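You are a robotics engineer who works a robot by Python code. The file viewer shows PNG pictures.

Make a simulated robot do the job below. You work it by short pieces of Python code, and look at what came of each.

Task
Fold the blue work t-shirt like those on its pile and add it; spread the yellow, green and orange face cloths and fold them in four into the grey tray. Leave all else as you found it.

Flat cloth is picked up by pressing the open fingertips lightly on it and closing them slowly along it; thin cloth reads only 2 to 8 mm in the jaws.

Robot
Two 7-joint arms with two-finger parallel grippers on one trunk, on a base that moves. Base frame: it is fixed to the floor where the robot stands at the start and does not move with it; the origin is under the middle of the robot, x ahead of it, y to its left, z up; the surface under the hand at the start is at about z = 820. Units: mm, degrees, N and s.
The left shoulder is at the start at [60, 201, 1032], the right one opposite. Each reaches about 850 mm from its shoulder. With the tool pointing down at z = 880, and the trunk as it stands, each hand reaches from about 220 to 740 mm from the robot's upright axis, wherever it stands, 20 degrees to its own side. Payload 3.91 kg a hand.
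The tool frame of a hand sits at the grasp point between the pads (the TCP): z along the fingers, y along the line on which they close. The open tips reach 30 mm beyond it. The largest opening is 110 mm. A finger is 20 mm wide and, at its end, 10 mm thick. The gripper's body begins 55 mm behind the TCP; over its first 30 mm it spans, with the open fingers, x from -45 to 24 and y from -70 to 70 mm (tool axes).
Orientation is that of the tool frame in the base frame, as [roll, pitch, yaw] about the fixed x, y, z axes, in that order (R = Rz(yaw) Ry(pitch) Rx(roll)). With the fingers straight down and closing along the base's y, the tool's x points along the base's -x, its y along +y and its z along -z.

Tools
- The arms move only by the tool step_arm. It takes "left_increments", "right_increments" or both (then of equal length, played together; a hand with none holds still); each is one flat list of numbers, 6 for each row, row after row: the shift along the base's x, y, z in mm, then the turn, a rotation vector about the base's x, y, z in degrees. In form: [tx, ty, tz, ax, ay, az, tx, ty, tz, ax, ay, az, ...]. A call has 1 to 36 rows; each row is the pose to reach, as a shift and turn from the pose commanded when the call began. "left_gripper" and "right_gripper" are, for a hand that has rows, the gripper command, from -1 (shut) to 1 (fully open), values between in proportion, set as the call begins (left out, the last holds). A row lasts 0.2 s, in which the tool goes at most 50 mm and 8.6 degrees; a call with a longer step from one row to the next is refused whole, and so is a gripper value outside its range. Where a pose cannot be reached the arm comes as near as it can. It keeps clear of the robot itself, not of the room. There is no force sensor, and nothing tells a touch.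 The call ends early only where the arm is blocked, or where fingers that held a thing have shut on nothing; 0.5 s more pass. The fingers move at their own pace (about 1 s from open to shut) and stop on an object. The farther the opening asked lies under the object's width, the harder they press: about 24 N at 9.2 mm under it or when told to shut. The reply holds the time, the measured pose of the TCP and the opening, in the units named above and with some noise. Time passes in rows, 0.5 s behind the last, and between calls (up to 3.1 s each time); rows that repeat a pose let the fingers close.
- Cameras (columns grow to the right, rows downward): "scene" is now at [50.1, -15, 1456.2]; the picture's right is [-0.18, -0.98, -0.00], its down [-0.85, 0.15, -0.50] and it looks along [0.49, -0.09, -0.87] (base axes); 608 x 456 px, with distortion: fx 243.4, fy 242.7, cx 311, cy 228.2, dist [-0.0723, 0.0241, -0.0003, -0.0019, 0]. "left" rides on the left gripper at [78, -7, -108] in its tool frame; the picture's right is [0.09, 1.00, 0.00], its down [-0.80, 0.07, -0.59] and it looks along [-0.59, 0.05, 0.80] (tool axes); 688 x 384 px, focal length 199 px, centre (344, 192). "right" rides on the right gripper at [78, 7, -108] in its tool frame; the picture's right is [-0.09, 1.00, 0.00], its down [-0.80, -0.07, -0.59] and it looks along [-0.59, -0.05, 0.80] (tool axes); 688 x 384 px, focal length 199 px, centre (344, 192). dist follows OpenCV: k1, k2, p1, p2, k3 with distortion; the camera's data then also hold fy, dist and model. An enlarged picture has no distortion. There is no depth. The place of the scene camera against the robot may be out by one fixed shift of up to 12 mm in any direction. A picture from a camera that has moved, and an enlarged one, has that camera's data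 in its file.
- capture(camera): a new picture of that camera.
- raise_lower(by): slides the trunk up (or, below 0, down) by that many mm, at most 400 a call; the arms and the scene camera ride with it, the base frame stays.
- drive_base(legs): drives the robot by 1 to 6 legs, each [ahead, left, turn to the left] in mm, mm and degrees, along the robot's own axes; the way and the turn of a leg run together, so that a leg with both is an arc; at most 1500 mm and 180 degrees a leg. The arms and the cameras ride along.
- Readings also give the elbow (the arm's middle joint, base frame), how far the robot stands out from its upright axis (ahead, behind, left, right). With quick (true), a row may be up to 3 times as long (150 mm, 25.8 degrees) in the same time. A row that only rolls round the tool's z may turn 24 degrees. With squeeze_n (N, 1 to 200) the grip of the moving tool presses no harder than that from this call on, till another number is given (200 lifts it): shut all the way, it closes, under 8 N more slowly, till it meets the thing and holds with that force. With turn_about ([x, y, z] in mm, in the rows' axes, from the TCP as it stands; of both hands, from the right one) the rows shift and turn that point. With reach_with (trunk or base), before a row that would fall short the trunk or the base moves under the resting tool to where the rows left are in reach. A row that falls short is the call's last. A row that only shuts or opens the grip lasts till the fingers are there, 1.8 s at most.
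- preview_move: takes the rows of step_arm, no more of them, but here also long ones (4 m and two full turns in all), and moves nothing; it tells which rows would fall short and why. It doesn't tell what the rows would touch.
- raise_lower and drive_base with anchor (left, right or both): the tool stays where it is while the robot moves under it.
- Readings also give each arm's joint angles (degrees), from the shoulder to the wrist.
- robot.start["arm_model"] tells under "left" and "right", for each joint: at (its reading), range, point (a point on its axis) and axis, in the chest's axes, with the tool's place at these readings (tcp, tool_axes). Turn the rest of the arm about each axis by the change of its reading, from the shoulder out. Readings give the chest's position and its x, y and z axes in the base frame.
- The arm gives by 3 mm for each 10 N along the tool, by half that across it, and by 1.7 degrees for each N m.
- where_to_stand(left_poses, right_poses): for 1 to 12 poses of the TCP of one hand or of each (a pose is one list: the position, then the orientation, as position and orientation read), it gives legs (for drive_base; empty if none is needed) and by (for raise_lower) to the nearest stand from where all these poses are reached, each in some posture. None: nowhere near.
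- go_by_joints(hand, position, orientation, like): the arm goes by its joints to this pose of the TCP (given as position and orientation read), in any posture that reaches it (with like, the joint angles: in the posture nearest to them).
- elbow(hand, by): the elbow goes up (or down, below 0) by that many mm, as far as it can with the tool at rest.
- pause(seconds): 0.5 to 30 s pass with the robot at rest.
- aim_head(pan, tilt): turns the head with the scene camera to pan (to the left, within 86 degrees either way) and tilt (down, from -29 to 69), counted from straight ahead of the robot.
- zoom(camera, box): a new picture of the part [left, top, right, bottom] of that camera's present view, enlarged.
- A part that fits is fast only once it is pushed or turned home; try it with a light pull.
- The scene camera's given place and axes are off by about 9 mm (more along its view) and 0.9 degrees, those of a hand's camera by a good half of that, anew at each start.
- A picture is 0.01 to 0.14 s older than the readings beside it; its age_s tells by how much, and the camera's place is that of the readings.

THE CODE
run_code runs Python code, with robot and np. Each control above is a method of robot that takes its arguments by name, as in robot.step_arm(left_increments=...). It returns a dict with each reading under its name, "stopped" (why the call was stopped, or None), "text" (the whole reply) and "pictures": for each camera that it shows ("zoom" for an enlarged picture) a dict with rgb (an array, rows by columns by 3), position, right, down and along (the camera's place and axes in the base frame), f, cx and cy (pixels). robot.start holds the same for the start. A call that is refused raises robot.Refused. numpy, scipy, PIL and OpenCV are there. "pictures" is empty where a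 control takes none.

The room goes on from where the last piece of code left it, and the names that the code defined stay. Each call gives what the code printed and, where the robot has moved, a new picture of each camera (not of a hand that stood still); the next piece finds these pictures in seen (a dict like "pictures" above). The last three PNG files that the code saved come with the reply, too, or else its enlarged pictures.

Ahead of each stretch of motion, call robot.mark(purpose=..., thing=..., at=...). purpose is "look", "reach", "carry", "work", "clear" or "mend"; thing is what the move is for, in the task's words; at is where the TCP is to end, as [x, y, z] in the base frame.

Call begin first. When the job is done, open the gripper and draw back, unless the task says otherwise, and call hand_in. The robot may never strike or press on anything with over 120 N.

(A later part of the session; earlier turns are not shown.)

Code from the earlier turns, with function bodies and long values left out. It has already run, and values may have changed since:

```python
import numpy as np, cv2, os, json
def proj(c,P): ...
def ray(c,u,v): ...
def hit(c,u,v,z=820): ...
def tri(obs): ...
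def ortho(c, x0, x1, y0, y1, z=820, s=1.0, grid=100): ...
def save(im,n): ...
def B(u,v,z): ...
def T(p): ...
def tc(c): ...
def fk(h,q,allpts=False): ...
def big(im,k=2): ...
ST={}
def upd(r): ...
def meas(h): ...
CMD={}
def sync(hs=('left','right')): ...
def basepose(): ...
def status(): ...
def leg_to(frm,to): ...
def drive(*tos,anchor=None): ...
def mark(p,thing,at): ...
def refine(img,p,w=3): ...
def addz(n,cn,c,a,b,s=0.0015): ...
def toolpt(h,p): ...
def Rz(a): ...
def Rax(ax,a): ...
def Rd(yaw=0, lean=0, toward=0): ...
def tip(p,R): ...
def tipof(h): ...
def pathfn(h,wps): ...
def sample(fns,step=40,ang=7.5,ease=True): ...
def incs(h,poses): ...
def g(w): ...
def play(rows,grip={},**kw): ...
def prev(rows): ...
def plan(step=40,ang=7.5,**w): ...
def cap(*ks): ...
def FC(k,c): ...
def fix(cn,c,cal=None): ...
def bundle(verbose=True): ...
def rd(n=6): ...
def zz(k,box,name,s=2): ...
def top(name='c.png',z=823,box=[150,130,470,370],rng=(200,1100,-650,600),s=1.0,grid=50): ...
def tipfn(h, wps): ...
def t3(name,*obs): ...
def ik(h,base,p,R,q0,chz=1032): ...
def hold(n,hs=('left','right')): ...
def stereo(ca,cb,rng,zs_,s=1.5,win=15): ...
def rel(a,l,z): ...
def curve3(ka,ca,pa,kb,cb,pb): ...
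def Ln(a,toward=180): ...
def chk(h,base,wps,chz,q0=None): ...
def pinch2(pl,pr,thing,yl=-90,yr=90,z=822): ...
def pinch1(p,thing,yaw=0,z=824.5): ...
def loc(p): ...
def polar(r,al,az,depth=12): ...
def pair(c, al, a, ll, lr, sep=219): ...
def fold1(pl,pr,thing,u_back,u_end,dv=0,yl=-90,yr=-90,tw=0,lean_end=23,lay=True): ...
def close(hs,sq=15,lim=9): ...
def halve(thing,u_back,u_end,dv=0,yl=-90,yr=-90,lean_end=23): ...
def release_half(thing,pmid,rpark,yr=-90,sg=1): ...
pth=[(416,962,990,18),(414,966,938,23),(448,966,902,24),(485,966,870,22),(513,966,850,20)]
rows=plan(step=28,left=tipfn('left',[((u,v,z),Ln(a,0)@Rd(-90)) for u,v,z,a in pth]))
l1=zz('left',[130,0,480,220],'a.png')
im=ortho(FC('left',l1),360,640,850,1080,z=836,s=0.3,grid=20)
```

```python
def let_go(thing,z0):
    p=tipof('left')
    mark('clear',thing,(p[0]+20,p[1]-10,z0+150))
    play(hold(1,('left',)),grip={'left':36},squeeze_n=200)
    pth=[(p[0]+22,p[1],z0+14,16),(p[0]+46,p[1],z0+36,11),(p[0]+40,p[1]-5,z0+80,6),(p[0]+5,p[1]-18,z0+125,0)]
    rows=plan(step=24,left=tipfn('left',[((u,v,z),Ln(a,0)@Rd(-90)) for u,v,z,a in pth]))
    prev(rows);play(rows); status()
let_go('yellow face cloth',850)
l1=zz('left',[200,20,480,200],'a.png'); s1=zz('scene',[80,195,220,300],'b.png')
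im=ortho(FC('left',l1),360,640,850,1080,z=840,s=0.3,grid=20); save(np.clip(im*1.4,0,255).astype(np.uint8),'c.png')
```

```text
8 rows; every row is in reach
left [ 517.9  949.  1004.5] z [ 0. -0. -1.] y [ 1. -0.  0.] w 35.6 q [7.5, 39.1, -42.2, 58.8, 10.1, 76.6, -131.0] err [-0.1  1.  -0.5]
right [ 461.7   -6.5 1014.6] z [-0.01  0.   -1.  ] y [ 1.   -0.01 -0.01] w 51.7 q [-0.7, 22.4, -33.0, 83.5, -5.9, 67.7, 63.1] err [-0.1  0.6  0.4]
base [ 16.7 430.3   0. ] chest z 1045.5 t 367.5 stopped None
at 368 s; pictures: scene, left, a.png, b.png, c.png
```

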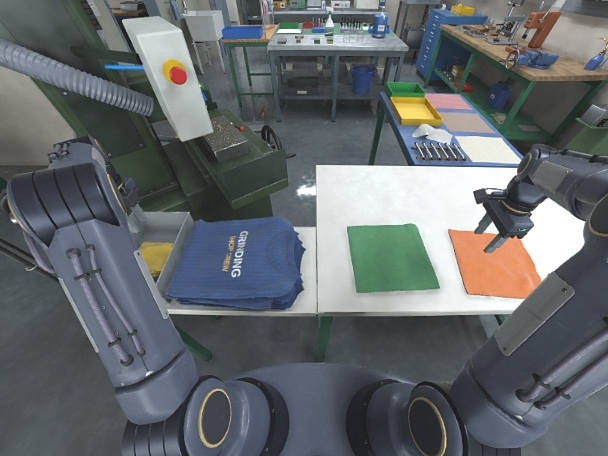

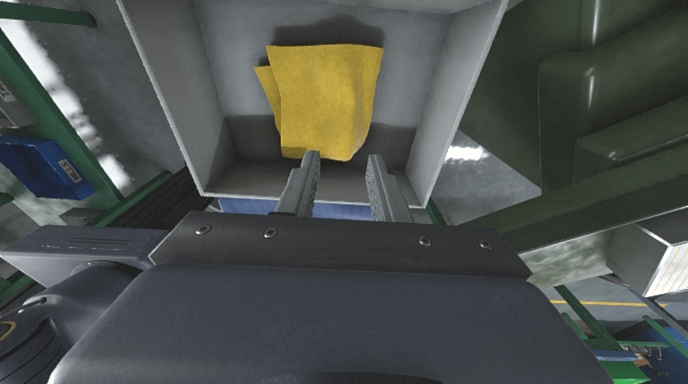

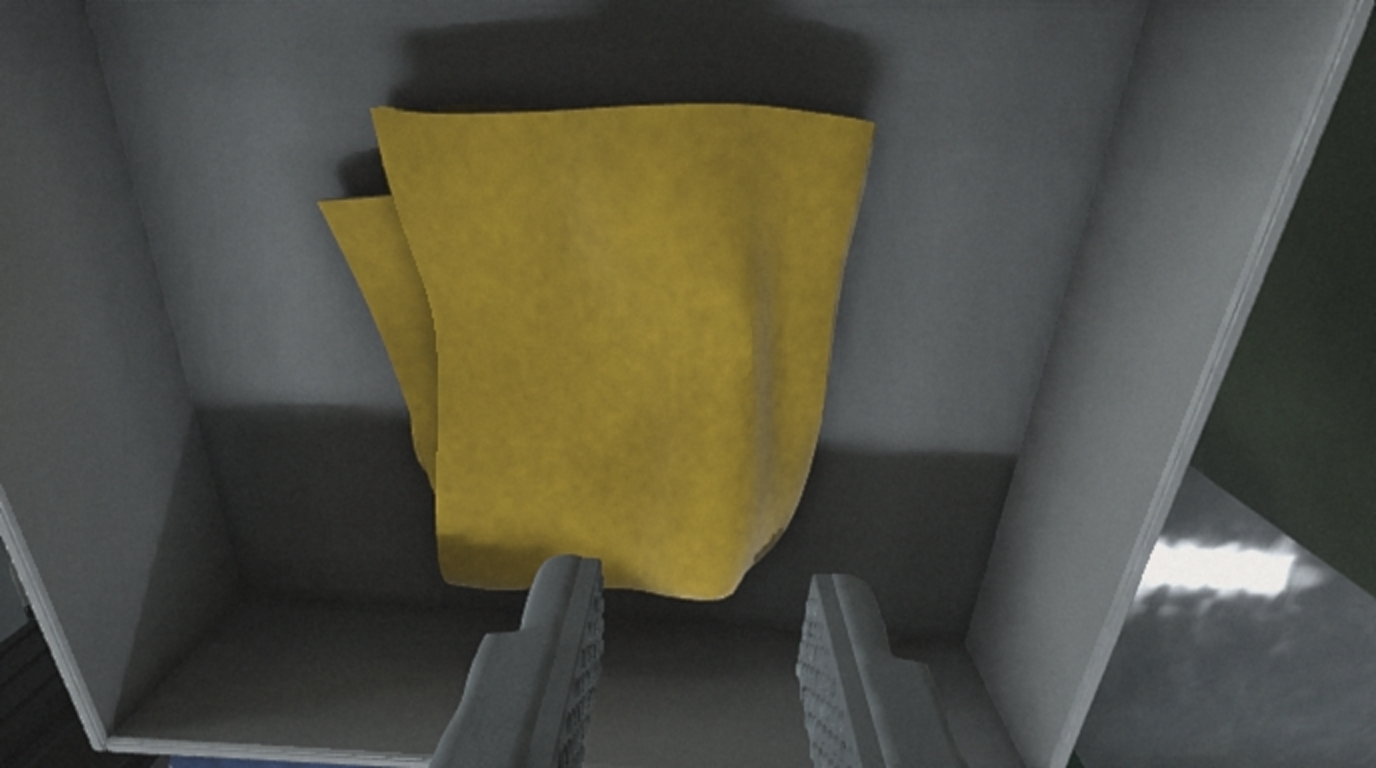

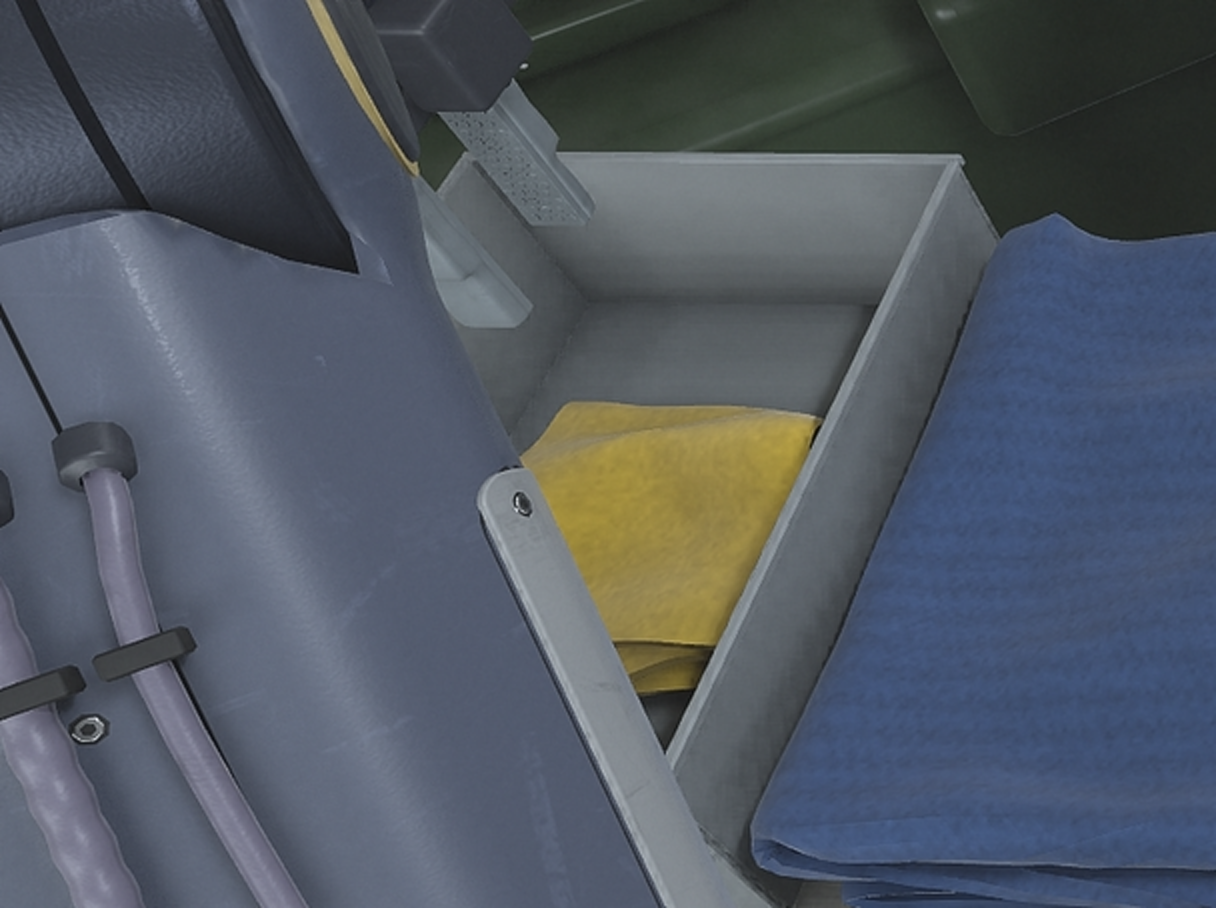

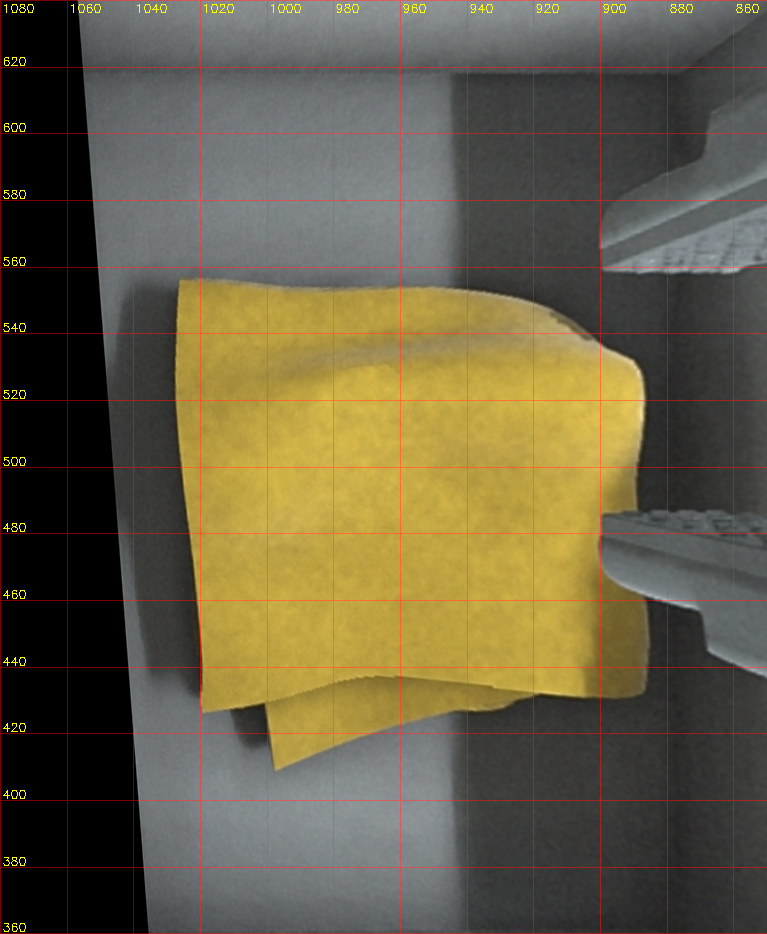

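```python
t3('crest end',('left',l1,874,123),('scene',s1,568,403))
t3('tube crest',('left',l1,735,595),('scene',s1,820,420))
mark('reach','green face cloth',(523,304,915))
rows=plan(step=46,ang=8,left=tipfn('left',[((505,740,995),Rd(-90)),((510,470,975),Rd(-89)),((522,306,887),Rd(-88))]),
  right=tipfn('right',[((490,25,965),Rd(-90)),((520,65,930),Rd(-89)),((536,86,887),Rd(-88))]))
prev(rows)
play(rows,grip={'left':52,'right':52},squeeze_n=200); status()
P=cap()
a=ortho(FC('left',P['left']),360,700,20,380,z=824,s=0.5,grid=20);b=ortho(FC('right',P['right']),360,700,20,380,z=824,s=0.5,grid=20)
save(np.hstack([a,b]),'b.png')
s1=zz('scene',[100,195,320,330],'a.png')
```

```text
crest end [ 556. 1026.  842.] [0.2 0.2]
tube crest [531. 902. 865.] [0.1 0.1]
16 rows; every row is in reach
left [521.6 306.8 917.6] z [ 0. -0. -1.] y [1.   0.03 0.  ] w 51.6 q [-52.3, 68.2, -32.2, 62.3, 14.9, 66.3, -59.8] err [-0.4  0.8  0.6]
right [535.7  85.5 916.9] z [-0.  0. -1.] y [ 1.    0.03 -0.  ] w 51.7 q [-4.7, 38.6, -28.4, 83.0, -2.1, 55.8, 72.0] err [-0.3 -0.5 -0.1]
base [ 16.7 430.3   0. ] chest z 1044.9 t 371.9 stopped None
at 372 s; pictures: scene, right, left, b.png, a.png
```

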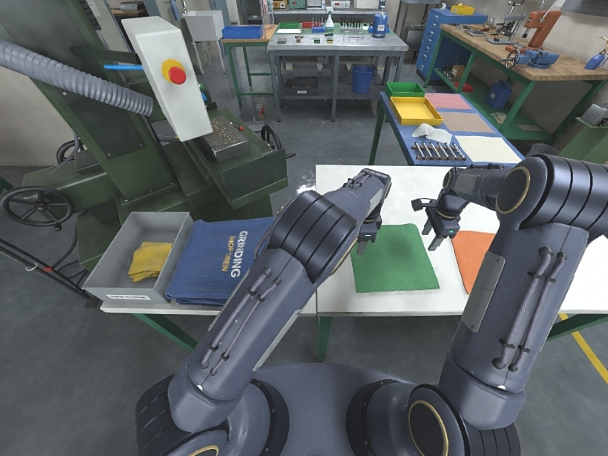

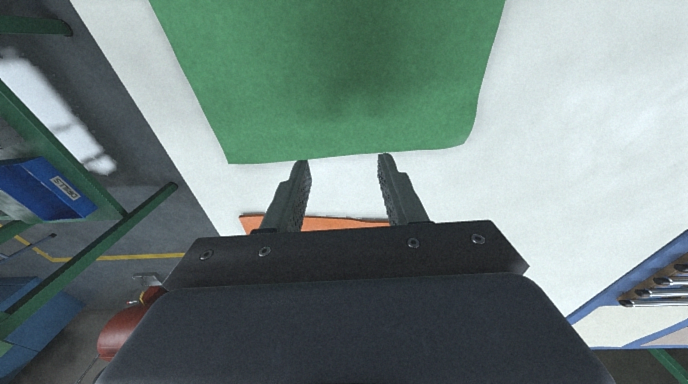

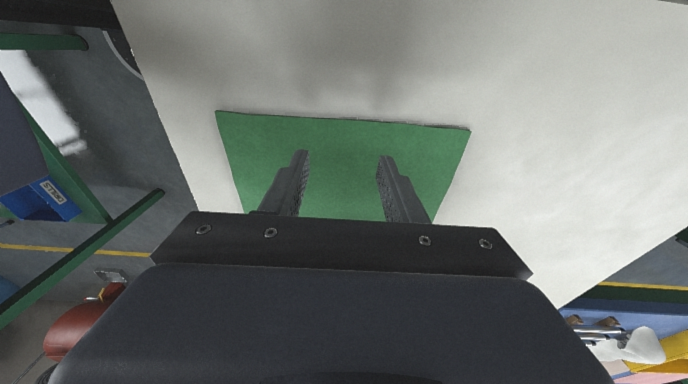

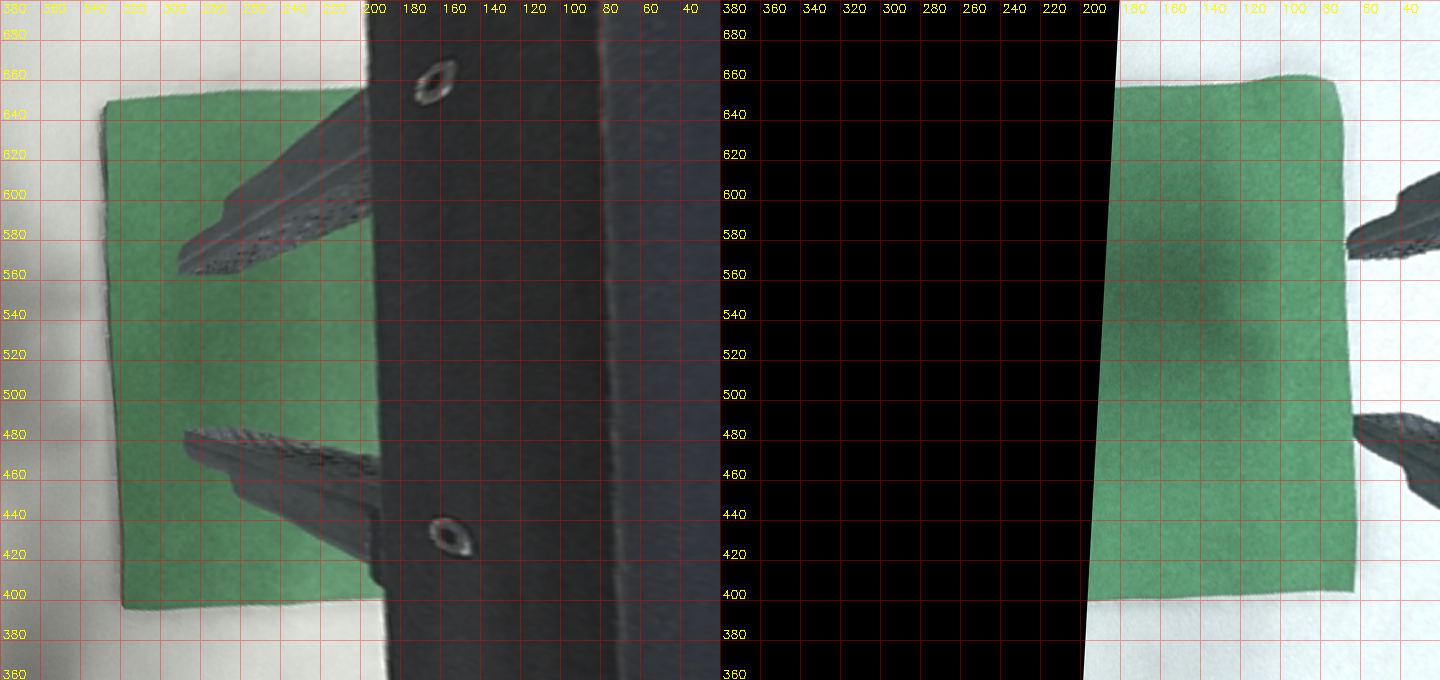

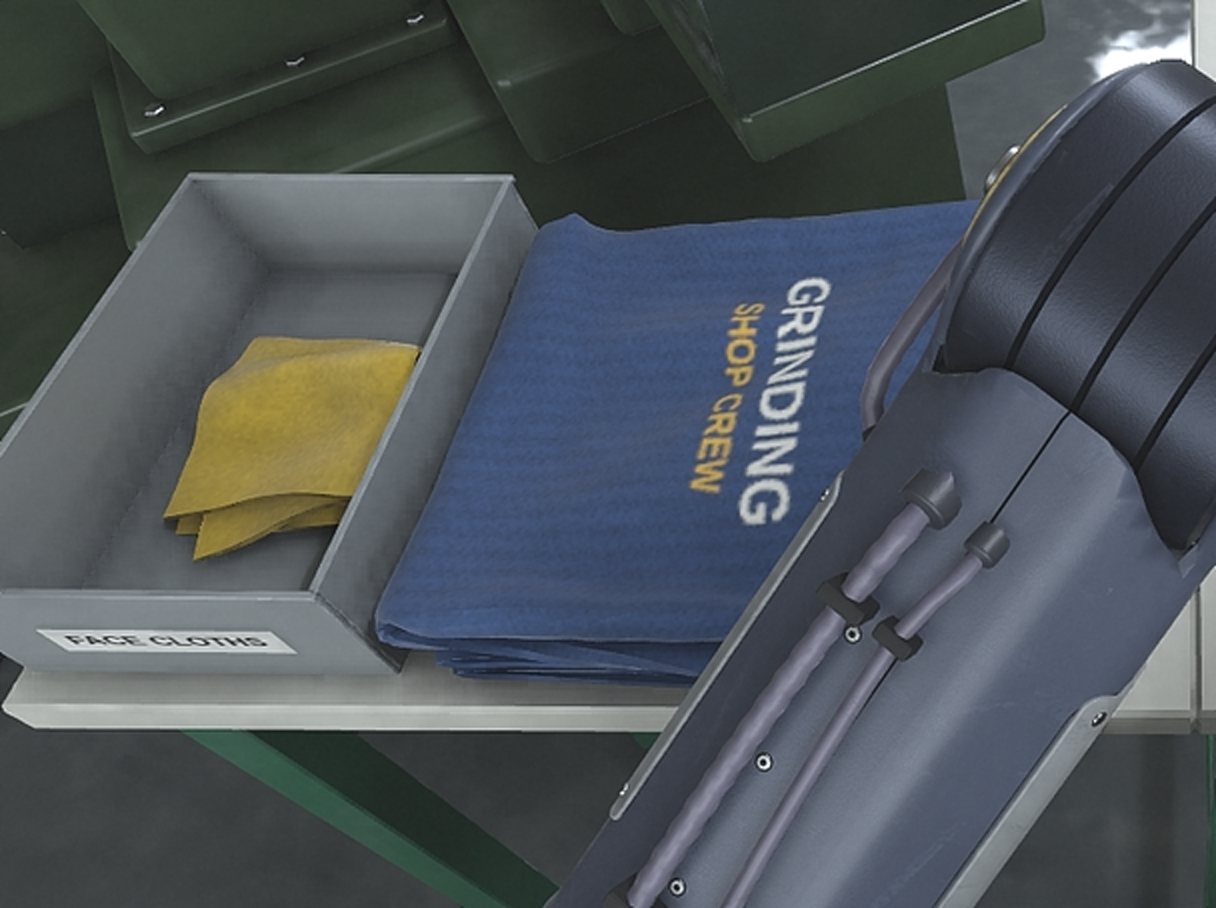

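```python
def close(hs,sq=18,lim=9):
    play(hold(1,hs),grip={h:0 for h in hs},squeeze_n=7)
    if max(ST[h+'_grip_width'] for h in hs)>lim: play(hold(1,hs),grip={h:0 for h in hs},squeeze_n=sq)
    w=[ST[h+'_grip_width'] for h in hs];print('widths',w);return w
def halve(thing,u_back,u_end,dv=0,yl=-90,yr=-90,lean_end=23,dry=False):
    pl,pr=tipof('left'),tipof('right');Rl,Rr=CMD['left'][1],CMD['right'][1]
    sg=1 if u_end>u_back else -1; tow=0 if sg>0 else 180
    sep=np.linalg.norm(pl-pr)+1.5; vm=(pl[1]+pr[1])/2+dv; vl,vr=vm+sep/2,vm-sep/2
    def P(u,z,a): return ((u,vl,z),Ln(a,tow)@Rd(yl)),((u,vr,z),Ln(a,tow)@Rd(yr))
    W=[(((pl[0]-2*sg,pl[1],880),Rl),((pr[0]-2*sg,pr[1],880),Rr)),(((pl[0]-22*sg,pl[1]+dv*.2,938),Rl),((pr[0]-22*sg,pr[1]+dv*.2,938),Rr)),P(u_back,952,5)]
    mark('work',thing,(u_end,vl,865))
    r1_=plan(step=34,left=tipfn('left',[x[0] for x in W]),right=tipfn('right',[x[1] for x in W]))
    if not play(r1_,squeeze_n=15): return False
    L=u_end-u_back
    W=[P(u_back+0.33*L,930,11),P(u_back+0.67*L,882,17),P(u_end,837,lean_end)]
    r2_=plan(step=30,left=tipfn('left',[x[0] for x in W]),right=tipfn('right',[x[1] for x in W]))
    return play(r2_,squeeze_n=15)
chk('left',basepose(),[((380,329,952),Ln(5,0)@Rd(-90)),((530,329,837),Ln(21,0)@Rd(-90)),((478,218,824),Rd(0))],1045)
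ok,e=pinch2((519,307),(529,84),'green face cloth',-87.7,-87.7)
if ok and min(e[0][2],e[1][2])>1.0:
    mark('work','green face cloth',(519,307,852))
    w=close(('left','right'))
    if 3.5<min(w) and max(w)<14: print(halve('green face cloth',380,530,dv=22,lean_end=21))
status()
l1=zz('left',[130,40,480,240],'a.png');r1=zz('right',[130,40,480,240],'b.png');s1=zz('scene',[310,200,470,320],'c.png')
```

```text
left [380 329 952] [-67.  49. -33.  89.  13.  66. -56.] 0.0
left [530 329 837] [-36.  83. -26.  37.  18.  91. -65.] 0.0
left [478 218 824] [-64.  85. -46.  56.  37.  67.  29.] 0.0
give [array([-0.2,  0.8,  2.3]), array([-0.1, -0.5,  1.9])]
widths [6.7, 5.0]
True
left [540.3 330.9 864.8] z [-0.36  0.   -0.93] y [ 0.93 -0.   -0.36] w 4.6 q [-36.1, 82.7, -26.3, 37.0, 18.4, 91.2, -65.2] err [-0.4  1.  -0.2]
right [540.3 105.2 865.1] z [-0.35  0.   -0.94] y [ 0.94  0.   -0.35] w 4.6 q [-2.1, 56.2, -28.3, 64.6, -1.0, 77.7, 76.3] err [-0.5  0.   0.1]
base [ 16.7 430.3   0. ] chest z 1045.1 t 381.7 stopped None
at 382 s; pictures: scene, right, left, a.png, b.png, c.png
```

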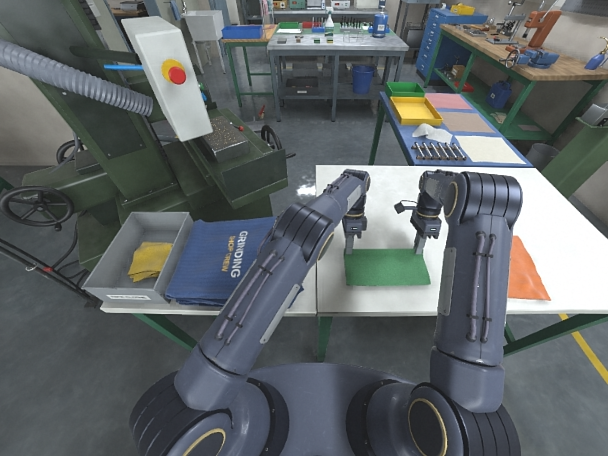

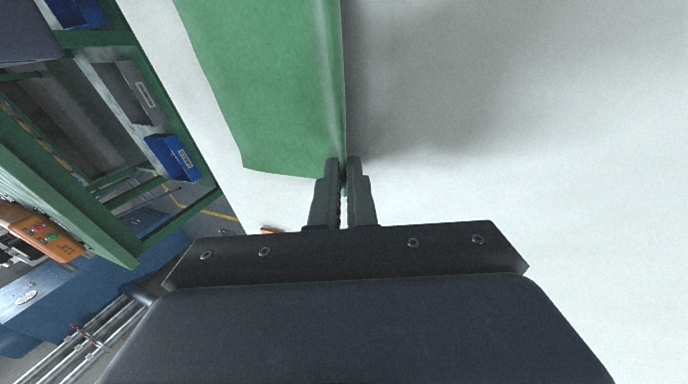

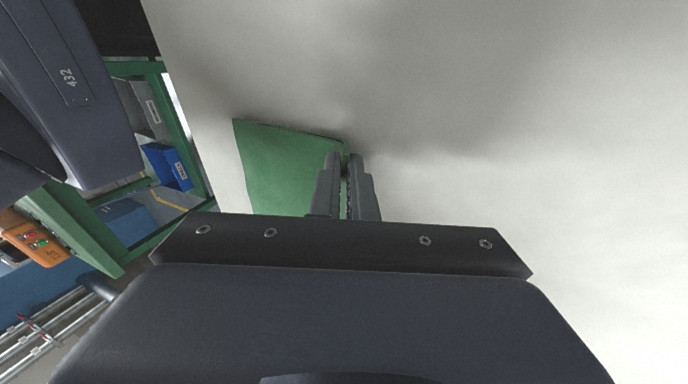

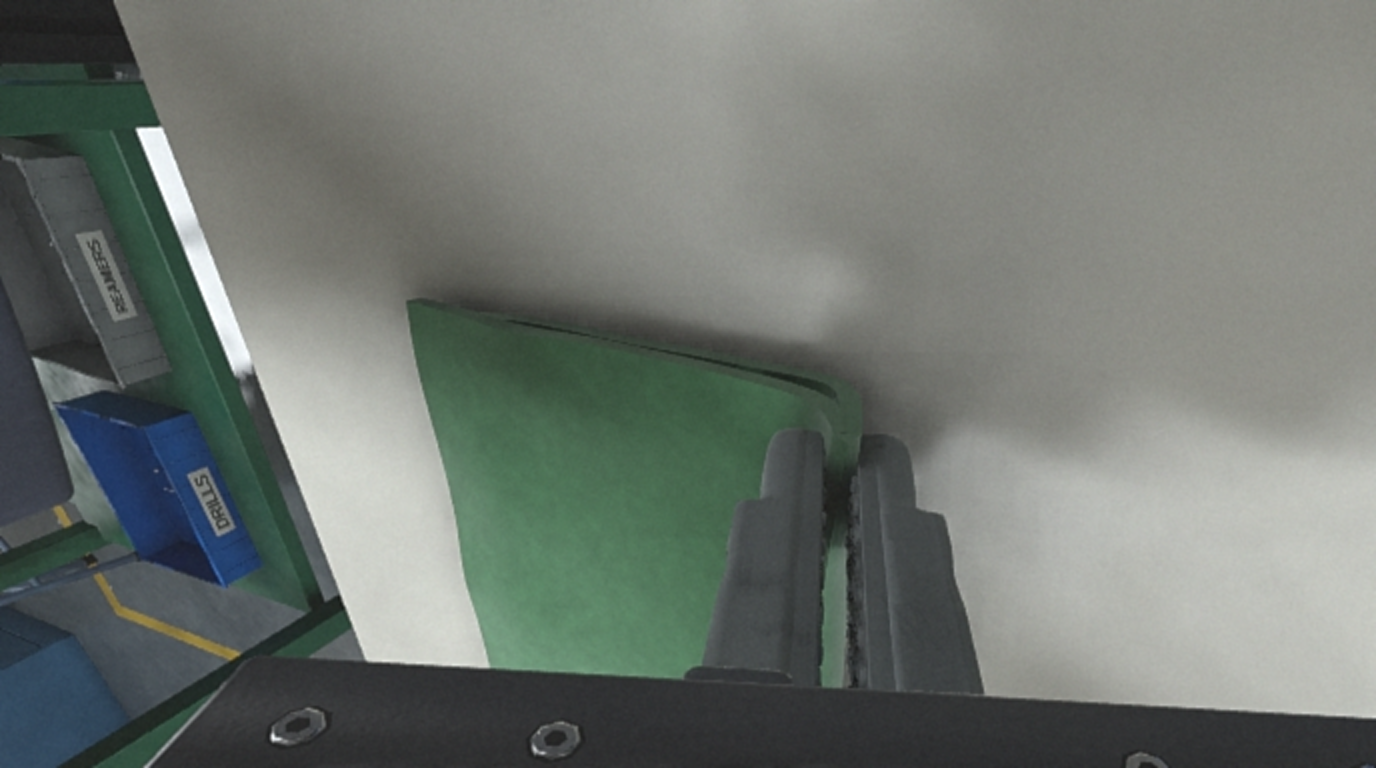

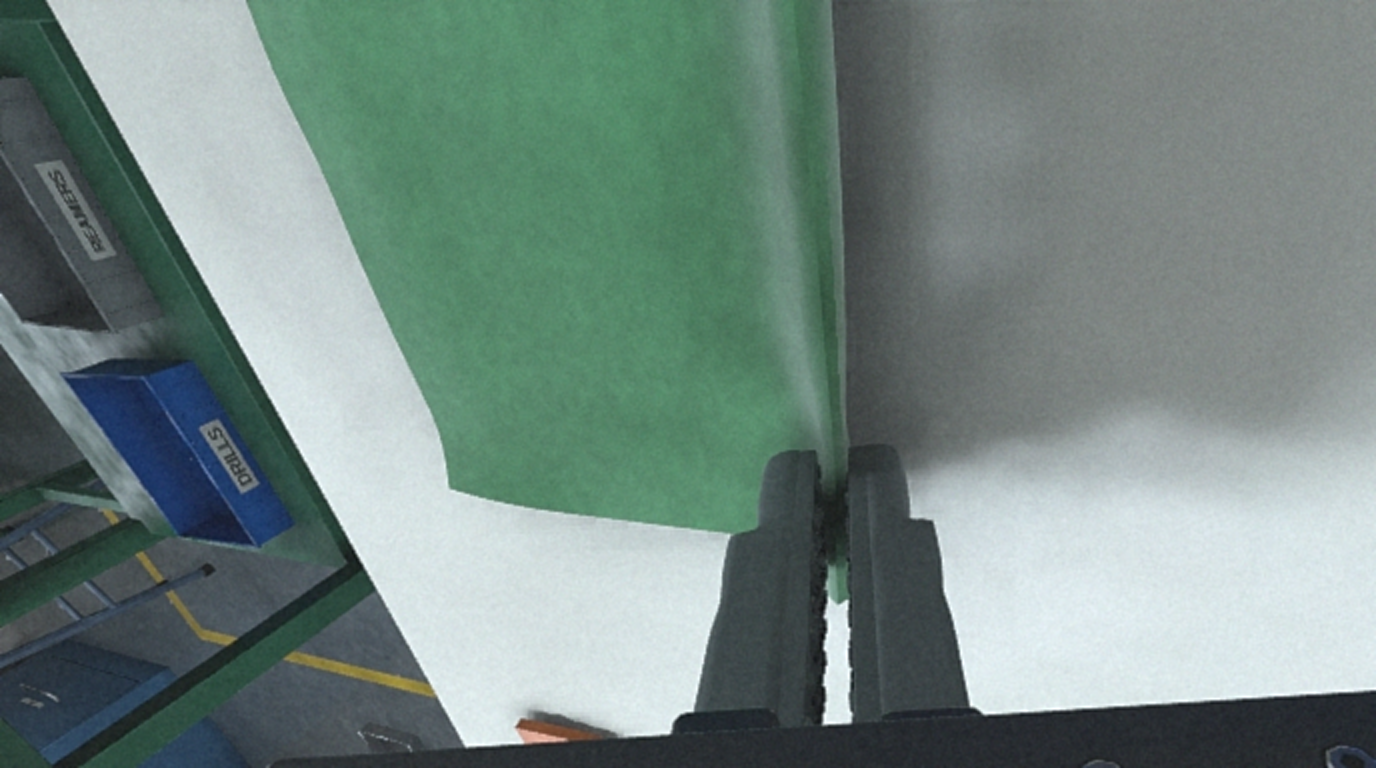

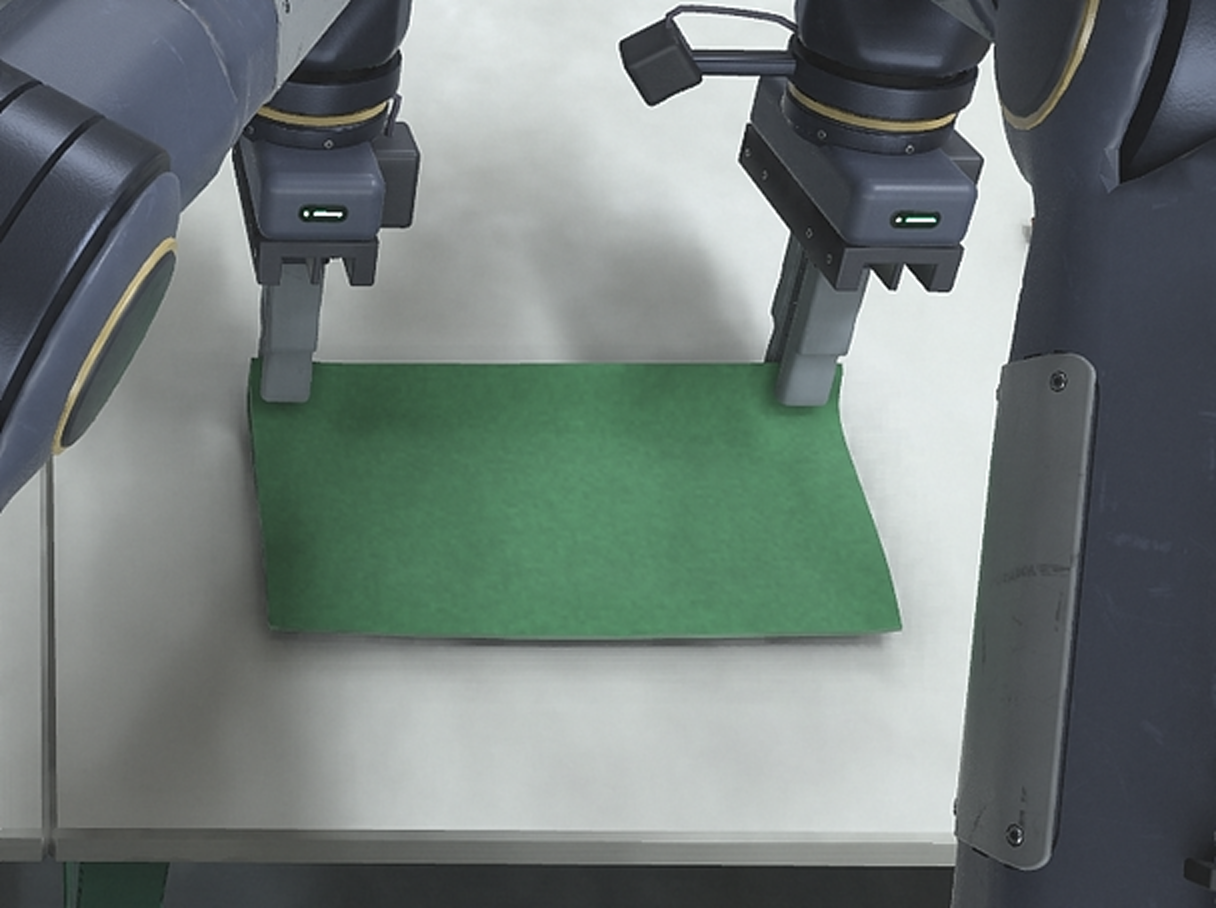

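```python
l1=zz('left',[222,100,360,170],'a.png');s1=zz('scene',[335,265,440,300],'c.png')
im=cv2.imread('a.png');im=np.clip((im/255.)**0.7*300,0,255).astype(np.uint8);cv2.imwrite('a.png',im)
```

```text
at 382 s; pictures: c.png, a.png
```

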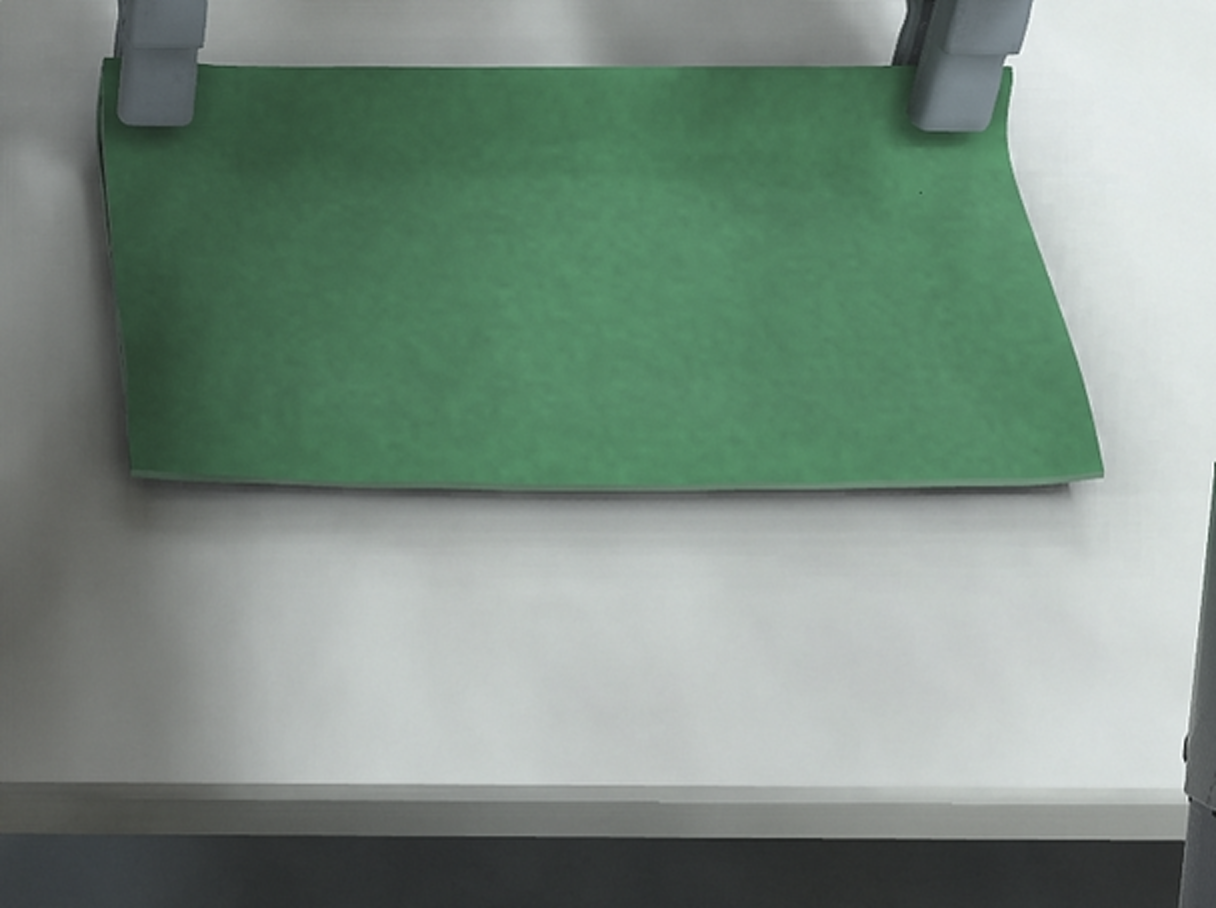

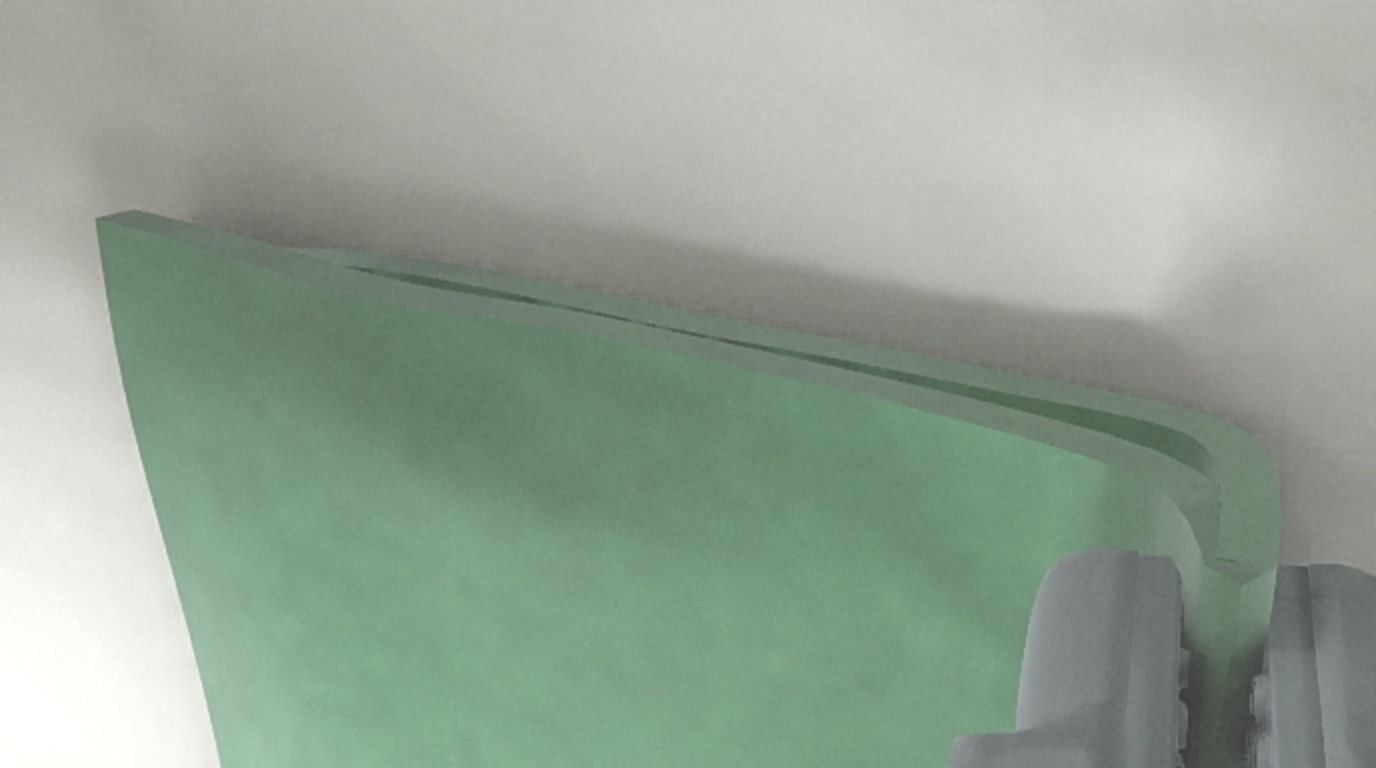

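```python
release_half('green face cloth',(482,214),(510,0,960))
l1=zz('left',[130,10,560,250],'a.png')
save(ortho(FC('left',l1),380,600,60,380,z=828,s=0.3,grid=20),'c.png')
```

```text
14 rows; every row is in reach
left [481.3 214.4 924.6] z [ 0.  0. -1.] y [0. 1. 0.] w 99.9 q [-63.4, 78.9, -45.4, 50.6, 31.4, 75.6, 32.4] err [-0.7  0.4 -0.4]
right [ 5.099e+02 -7.000e-01  9.895e+02] z [-0.  0. -1.] y [1. 0. 0.] w 51.6 q [1.4, 30.9, -30.7, 76.0, -2.8, 67.3, 63.8] err [-0.1 -0.7 -0.5]
base [ 16.7 430.3   0. ] chest z 1045.0 t 386.8 stopped None
at 387 s; pictures: scene, right, left, a.png, c.png
```

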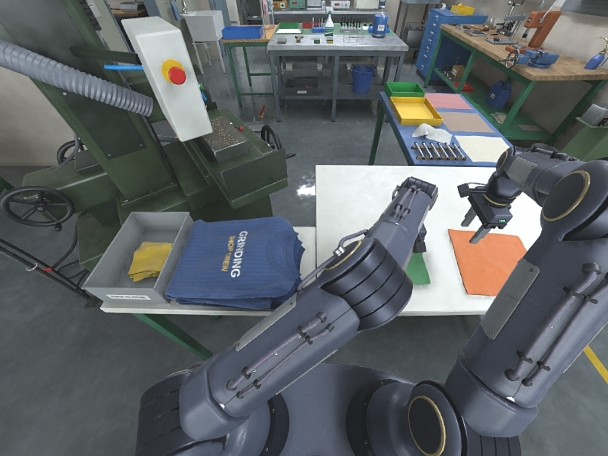

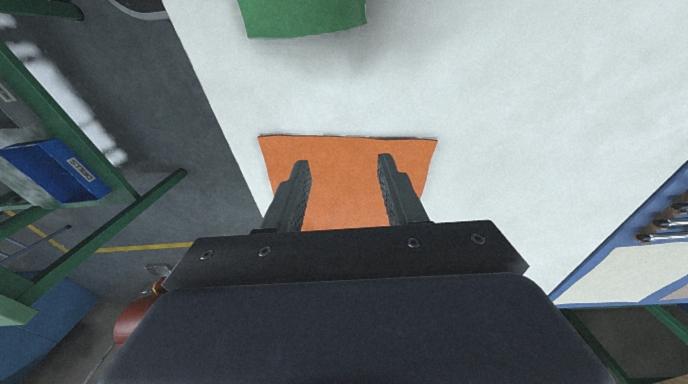

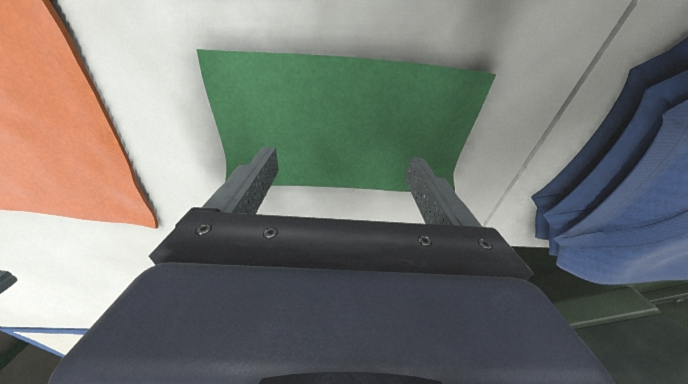

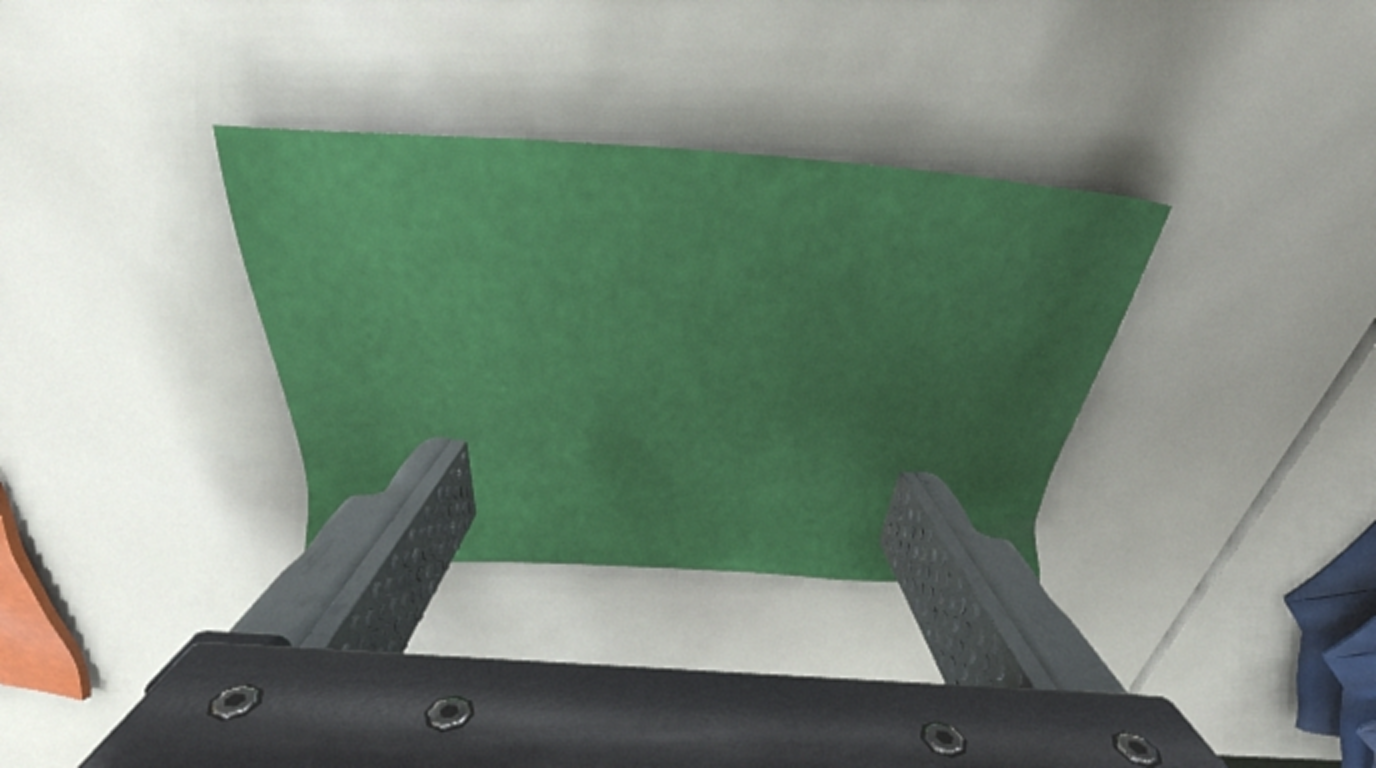

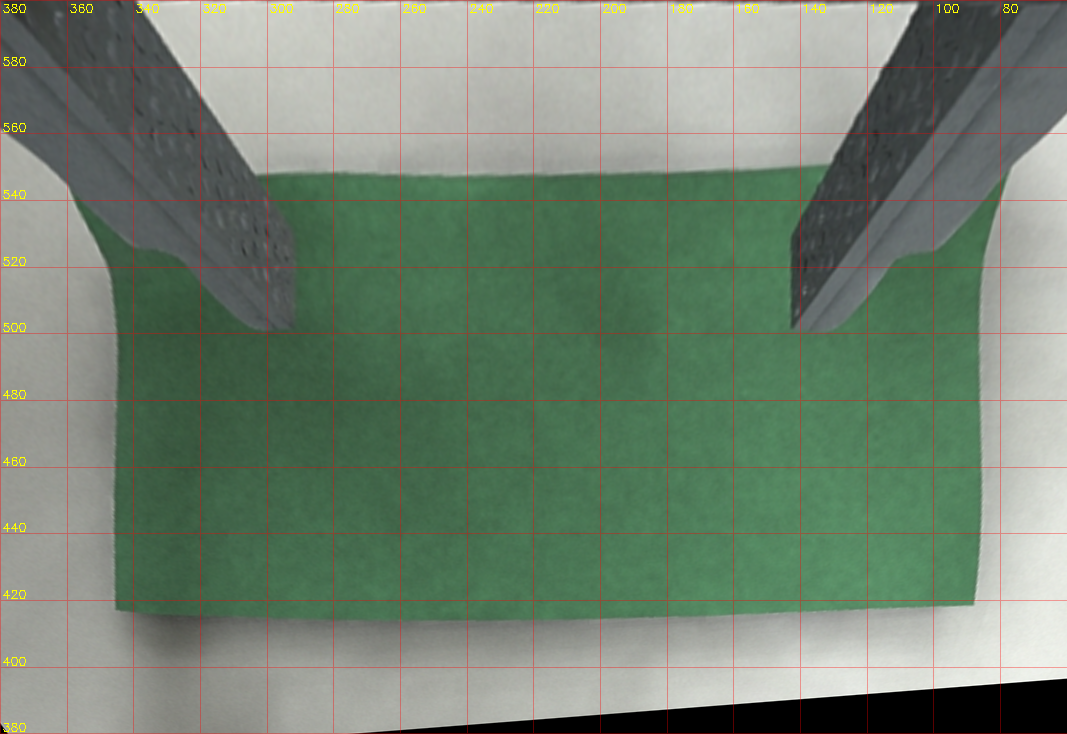

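```python
ok,e=pinch1((477,201),'green face cloth')
if ok and e[2]>1.2:
    mark('work','green face cloth',(477,201,855))
    play(hold(1,('left',)),grip={'left':0},squeeze_n=7); print(ST['left_grip_width'])
    play(hold(1,('left',)),grip={'left':0},squeeze_n=14); print(ST['left_grip_width'])
status()
l1=zz('left',[130,0,560,240],'a.png')
```

```text
give [-0.6  0.6  2.5]
20.4
16.5
left [476.7 201.3 857.5] z [-0.   -0.01 -1.  ] y [ 0.    1.   -0.01] w 16.5 q [-62.1, 84.9, -42.1, 50.5, 32.0, 68.8, 33.2] err [-0.3  0.3  3. ]
right [ 5.096e+02 -6.000e-01  9.896e+02] z [-0. -0. -1.] y [ 1.  0. -0.] w 51.6 q [1.4, 31.0, -30.7, 75.9, -2.8, 67.4, 63.8] err [-0.4 -0.6 -0.4]
base [ 16.7 430.3   0. ] chest z 1045.1 t 395.3 stopped None
at 395 s; pictures: scene, left, a.png
```

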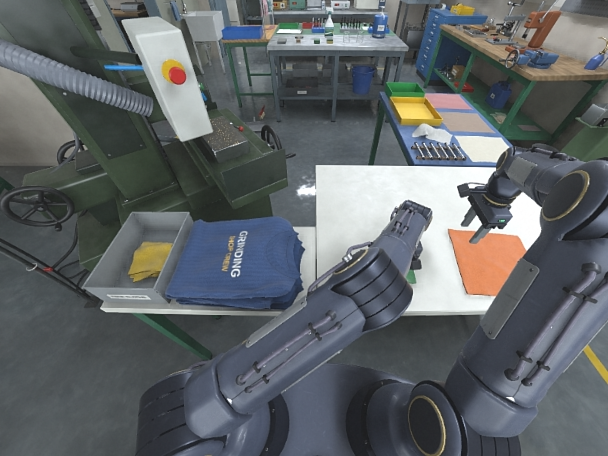

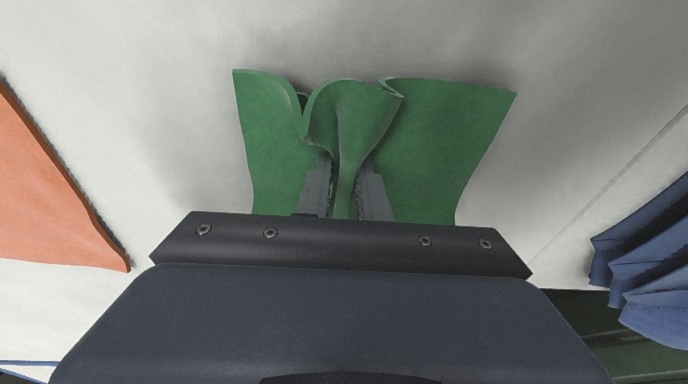

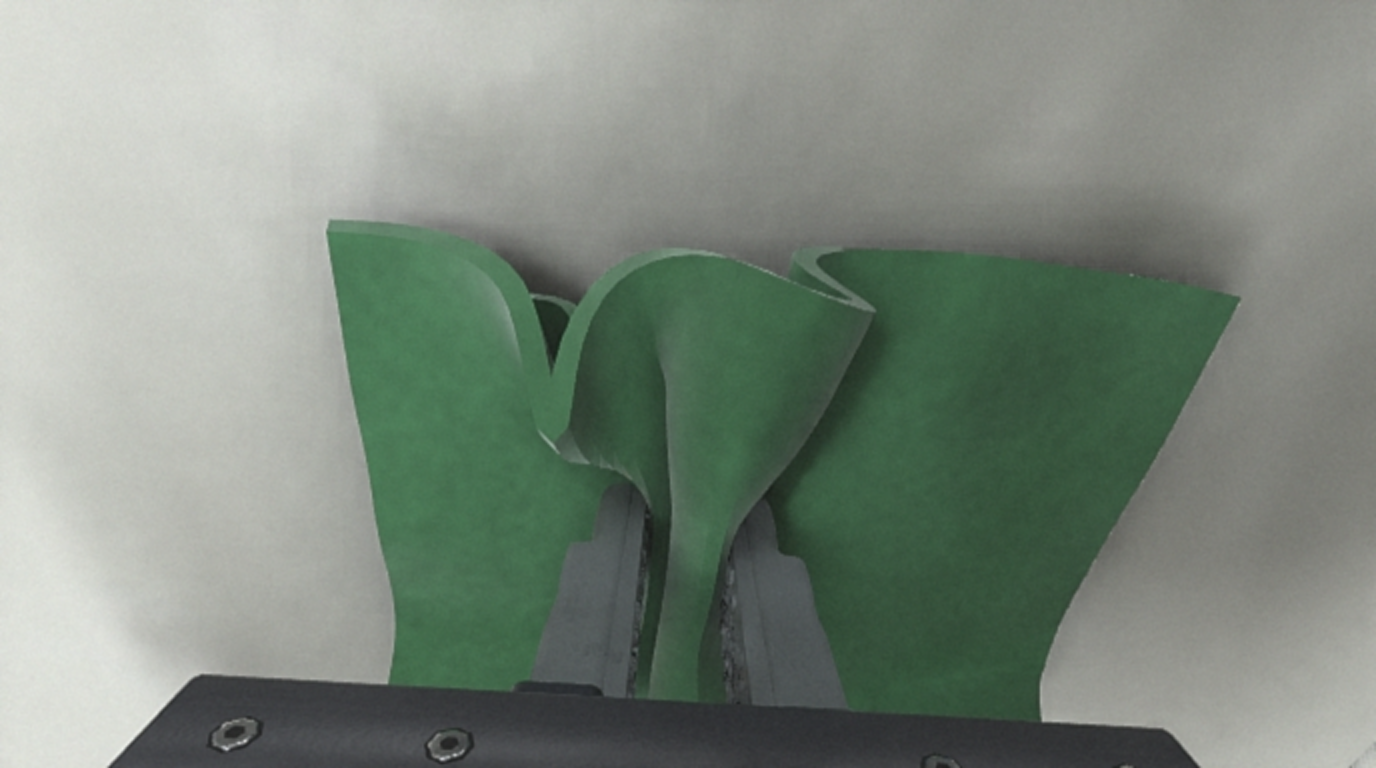

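```python
mark('carry','green face cloth',(430,962,1065))
rows=plan(step=44,ang=8,left=tipfn('left',[((476,203,890),Rd(0)),((470,270,1000),Rd(-12)),((452,520,1052),Rd(-45)),((435,780,1052),Rd(-75,8,0)),((423,962,1035),Rd(-90,16,0))]))
prev(rows)
play(rows,squeeze_n=14); status()
l1=zz('left',[230,20,520,220],'a.png'); s1=zz('scene',[60,195,220,315],'b.png')
```

```text
22 rows; every row is in reach
left [ 430.3  964.1 1063. ] z [-0.27  0.   -0.96] y [ 0.96  0.   -0.27] w 14.8 q [5.1, 34.3, -48.2, 58.1, -0.4, 93.8, -134.1] err [-1.   2.1 -0.8]
right [5.098e+02 4.000e-01 9.904e+02] z [-0. -0. -1.] y [ 1.  0. -0.] w 51.6 q [1.5, 30.9, -30.7, 75.9, -2.8, 67.5, 63.7] err [-0.2  0.4  0.4]
base [ 16.7 430.3   0. ] chest z 1044.8 t 400.3 stopped None
at 401 s; pictures: scene, left, a.png, b.png
```

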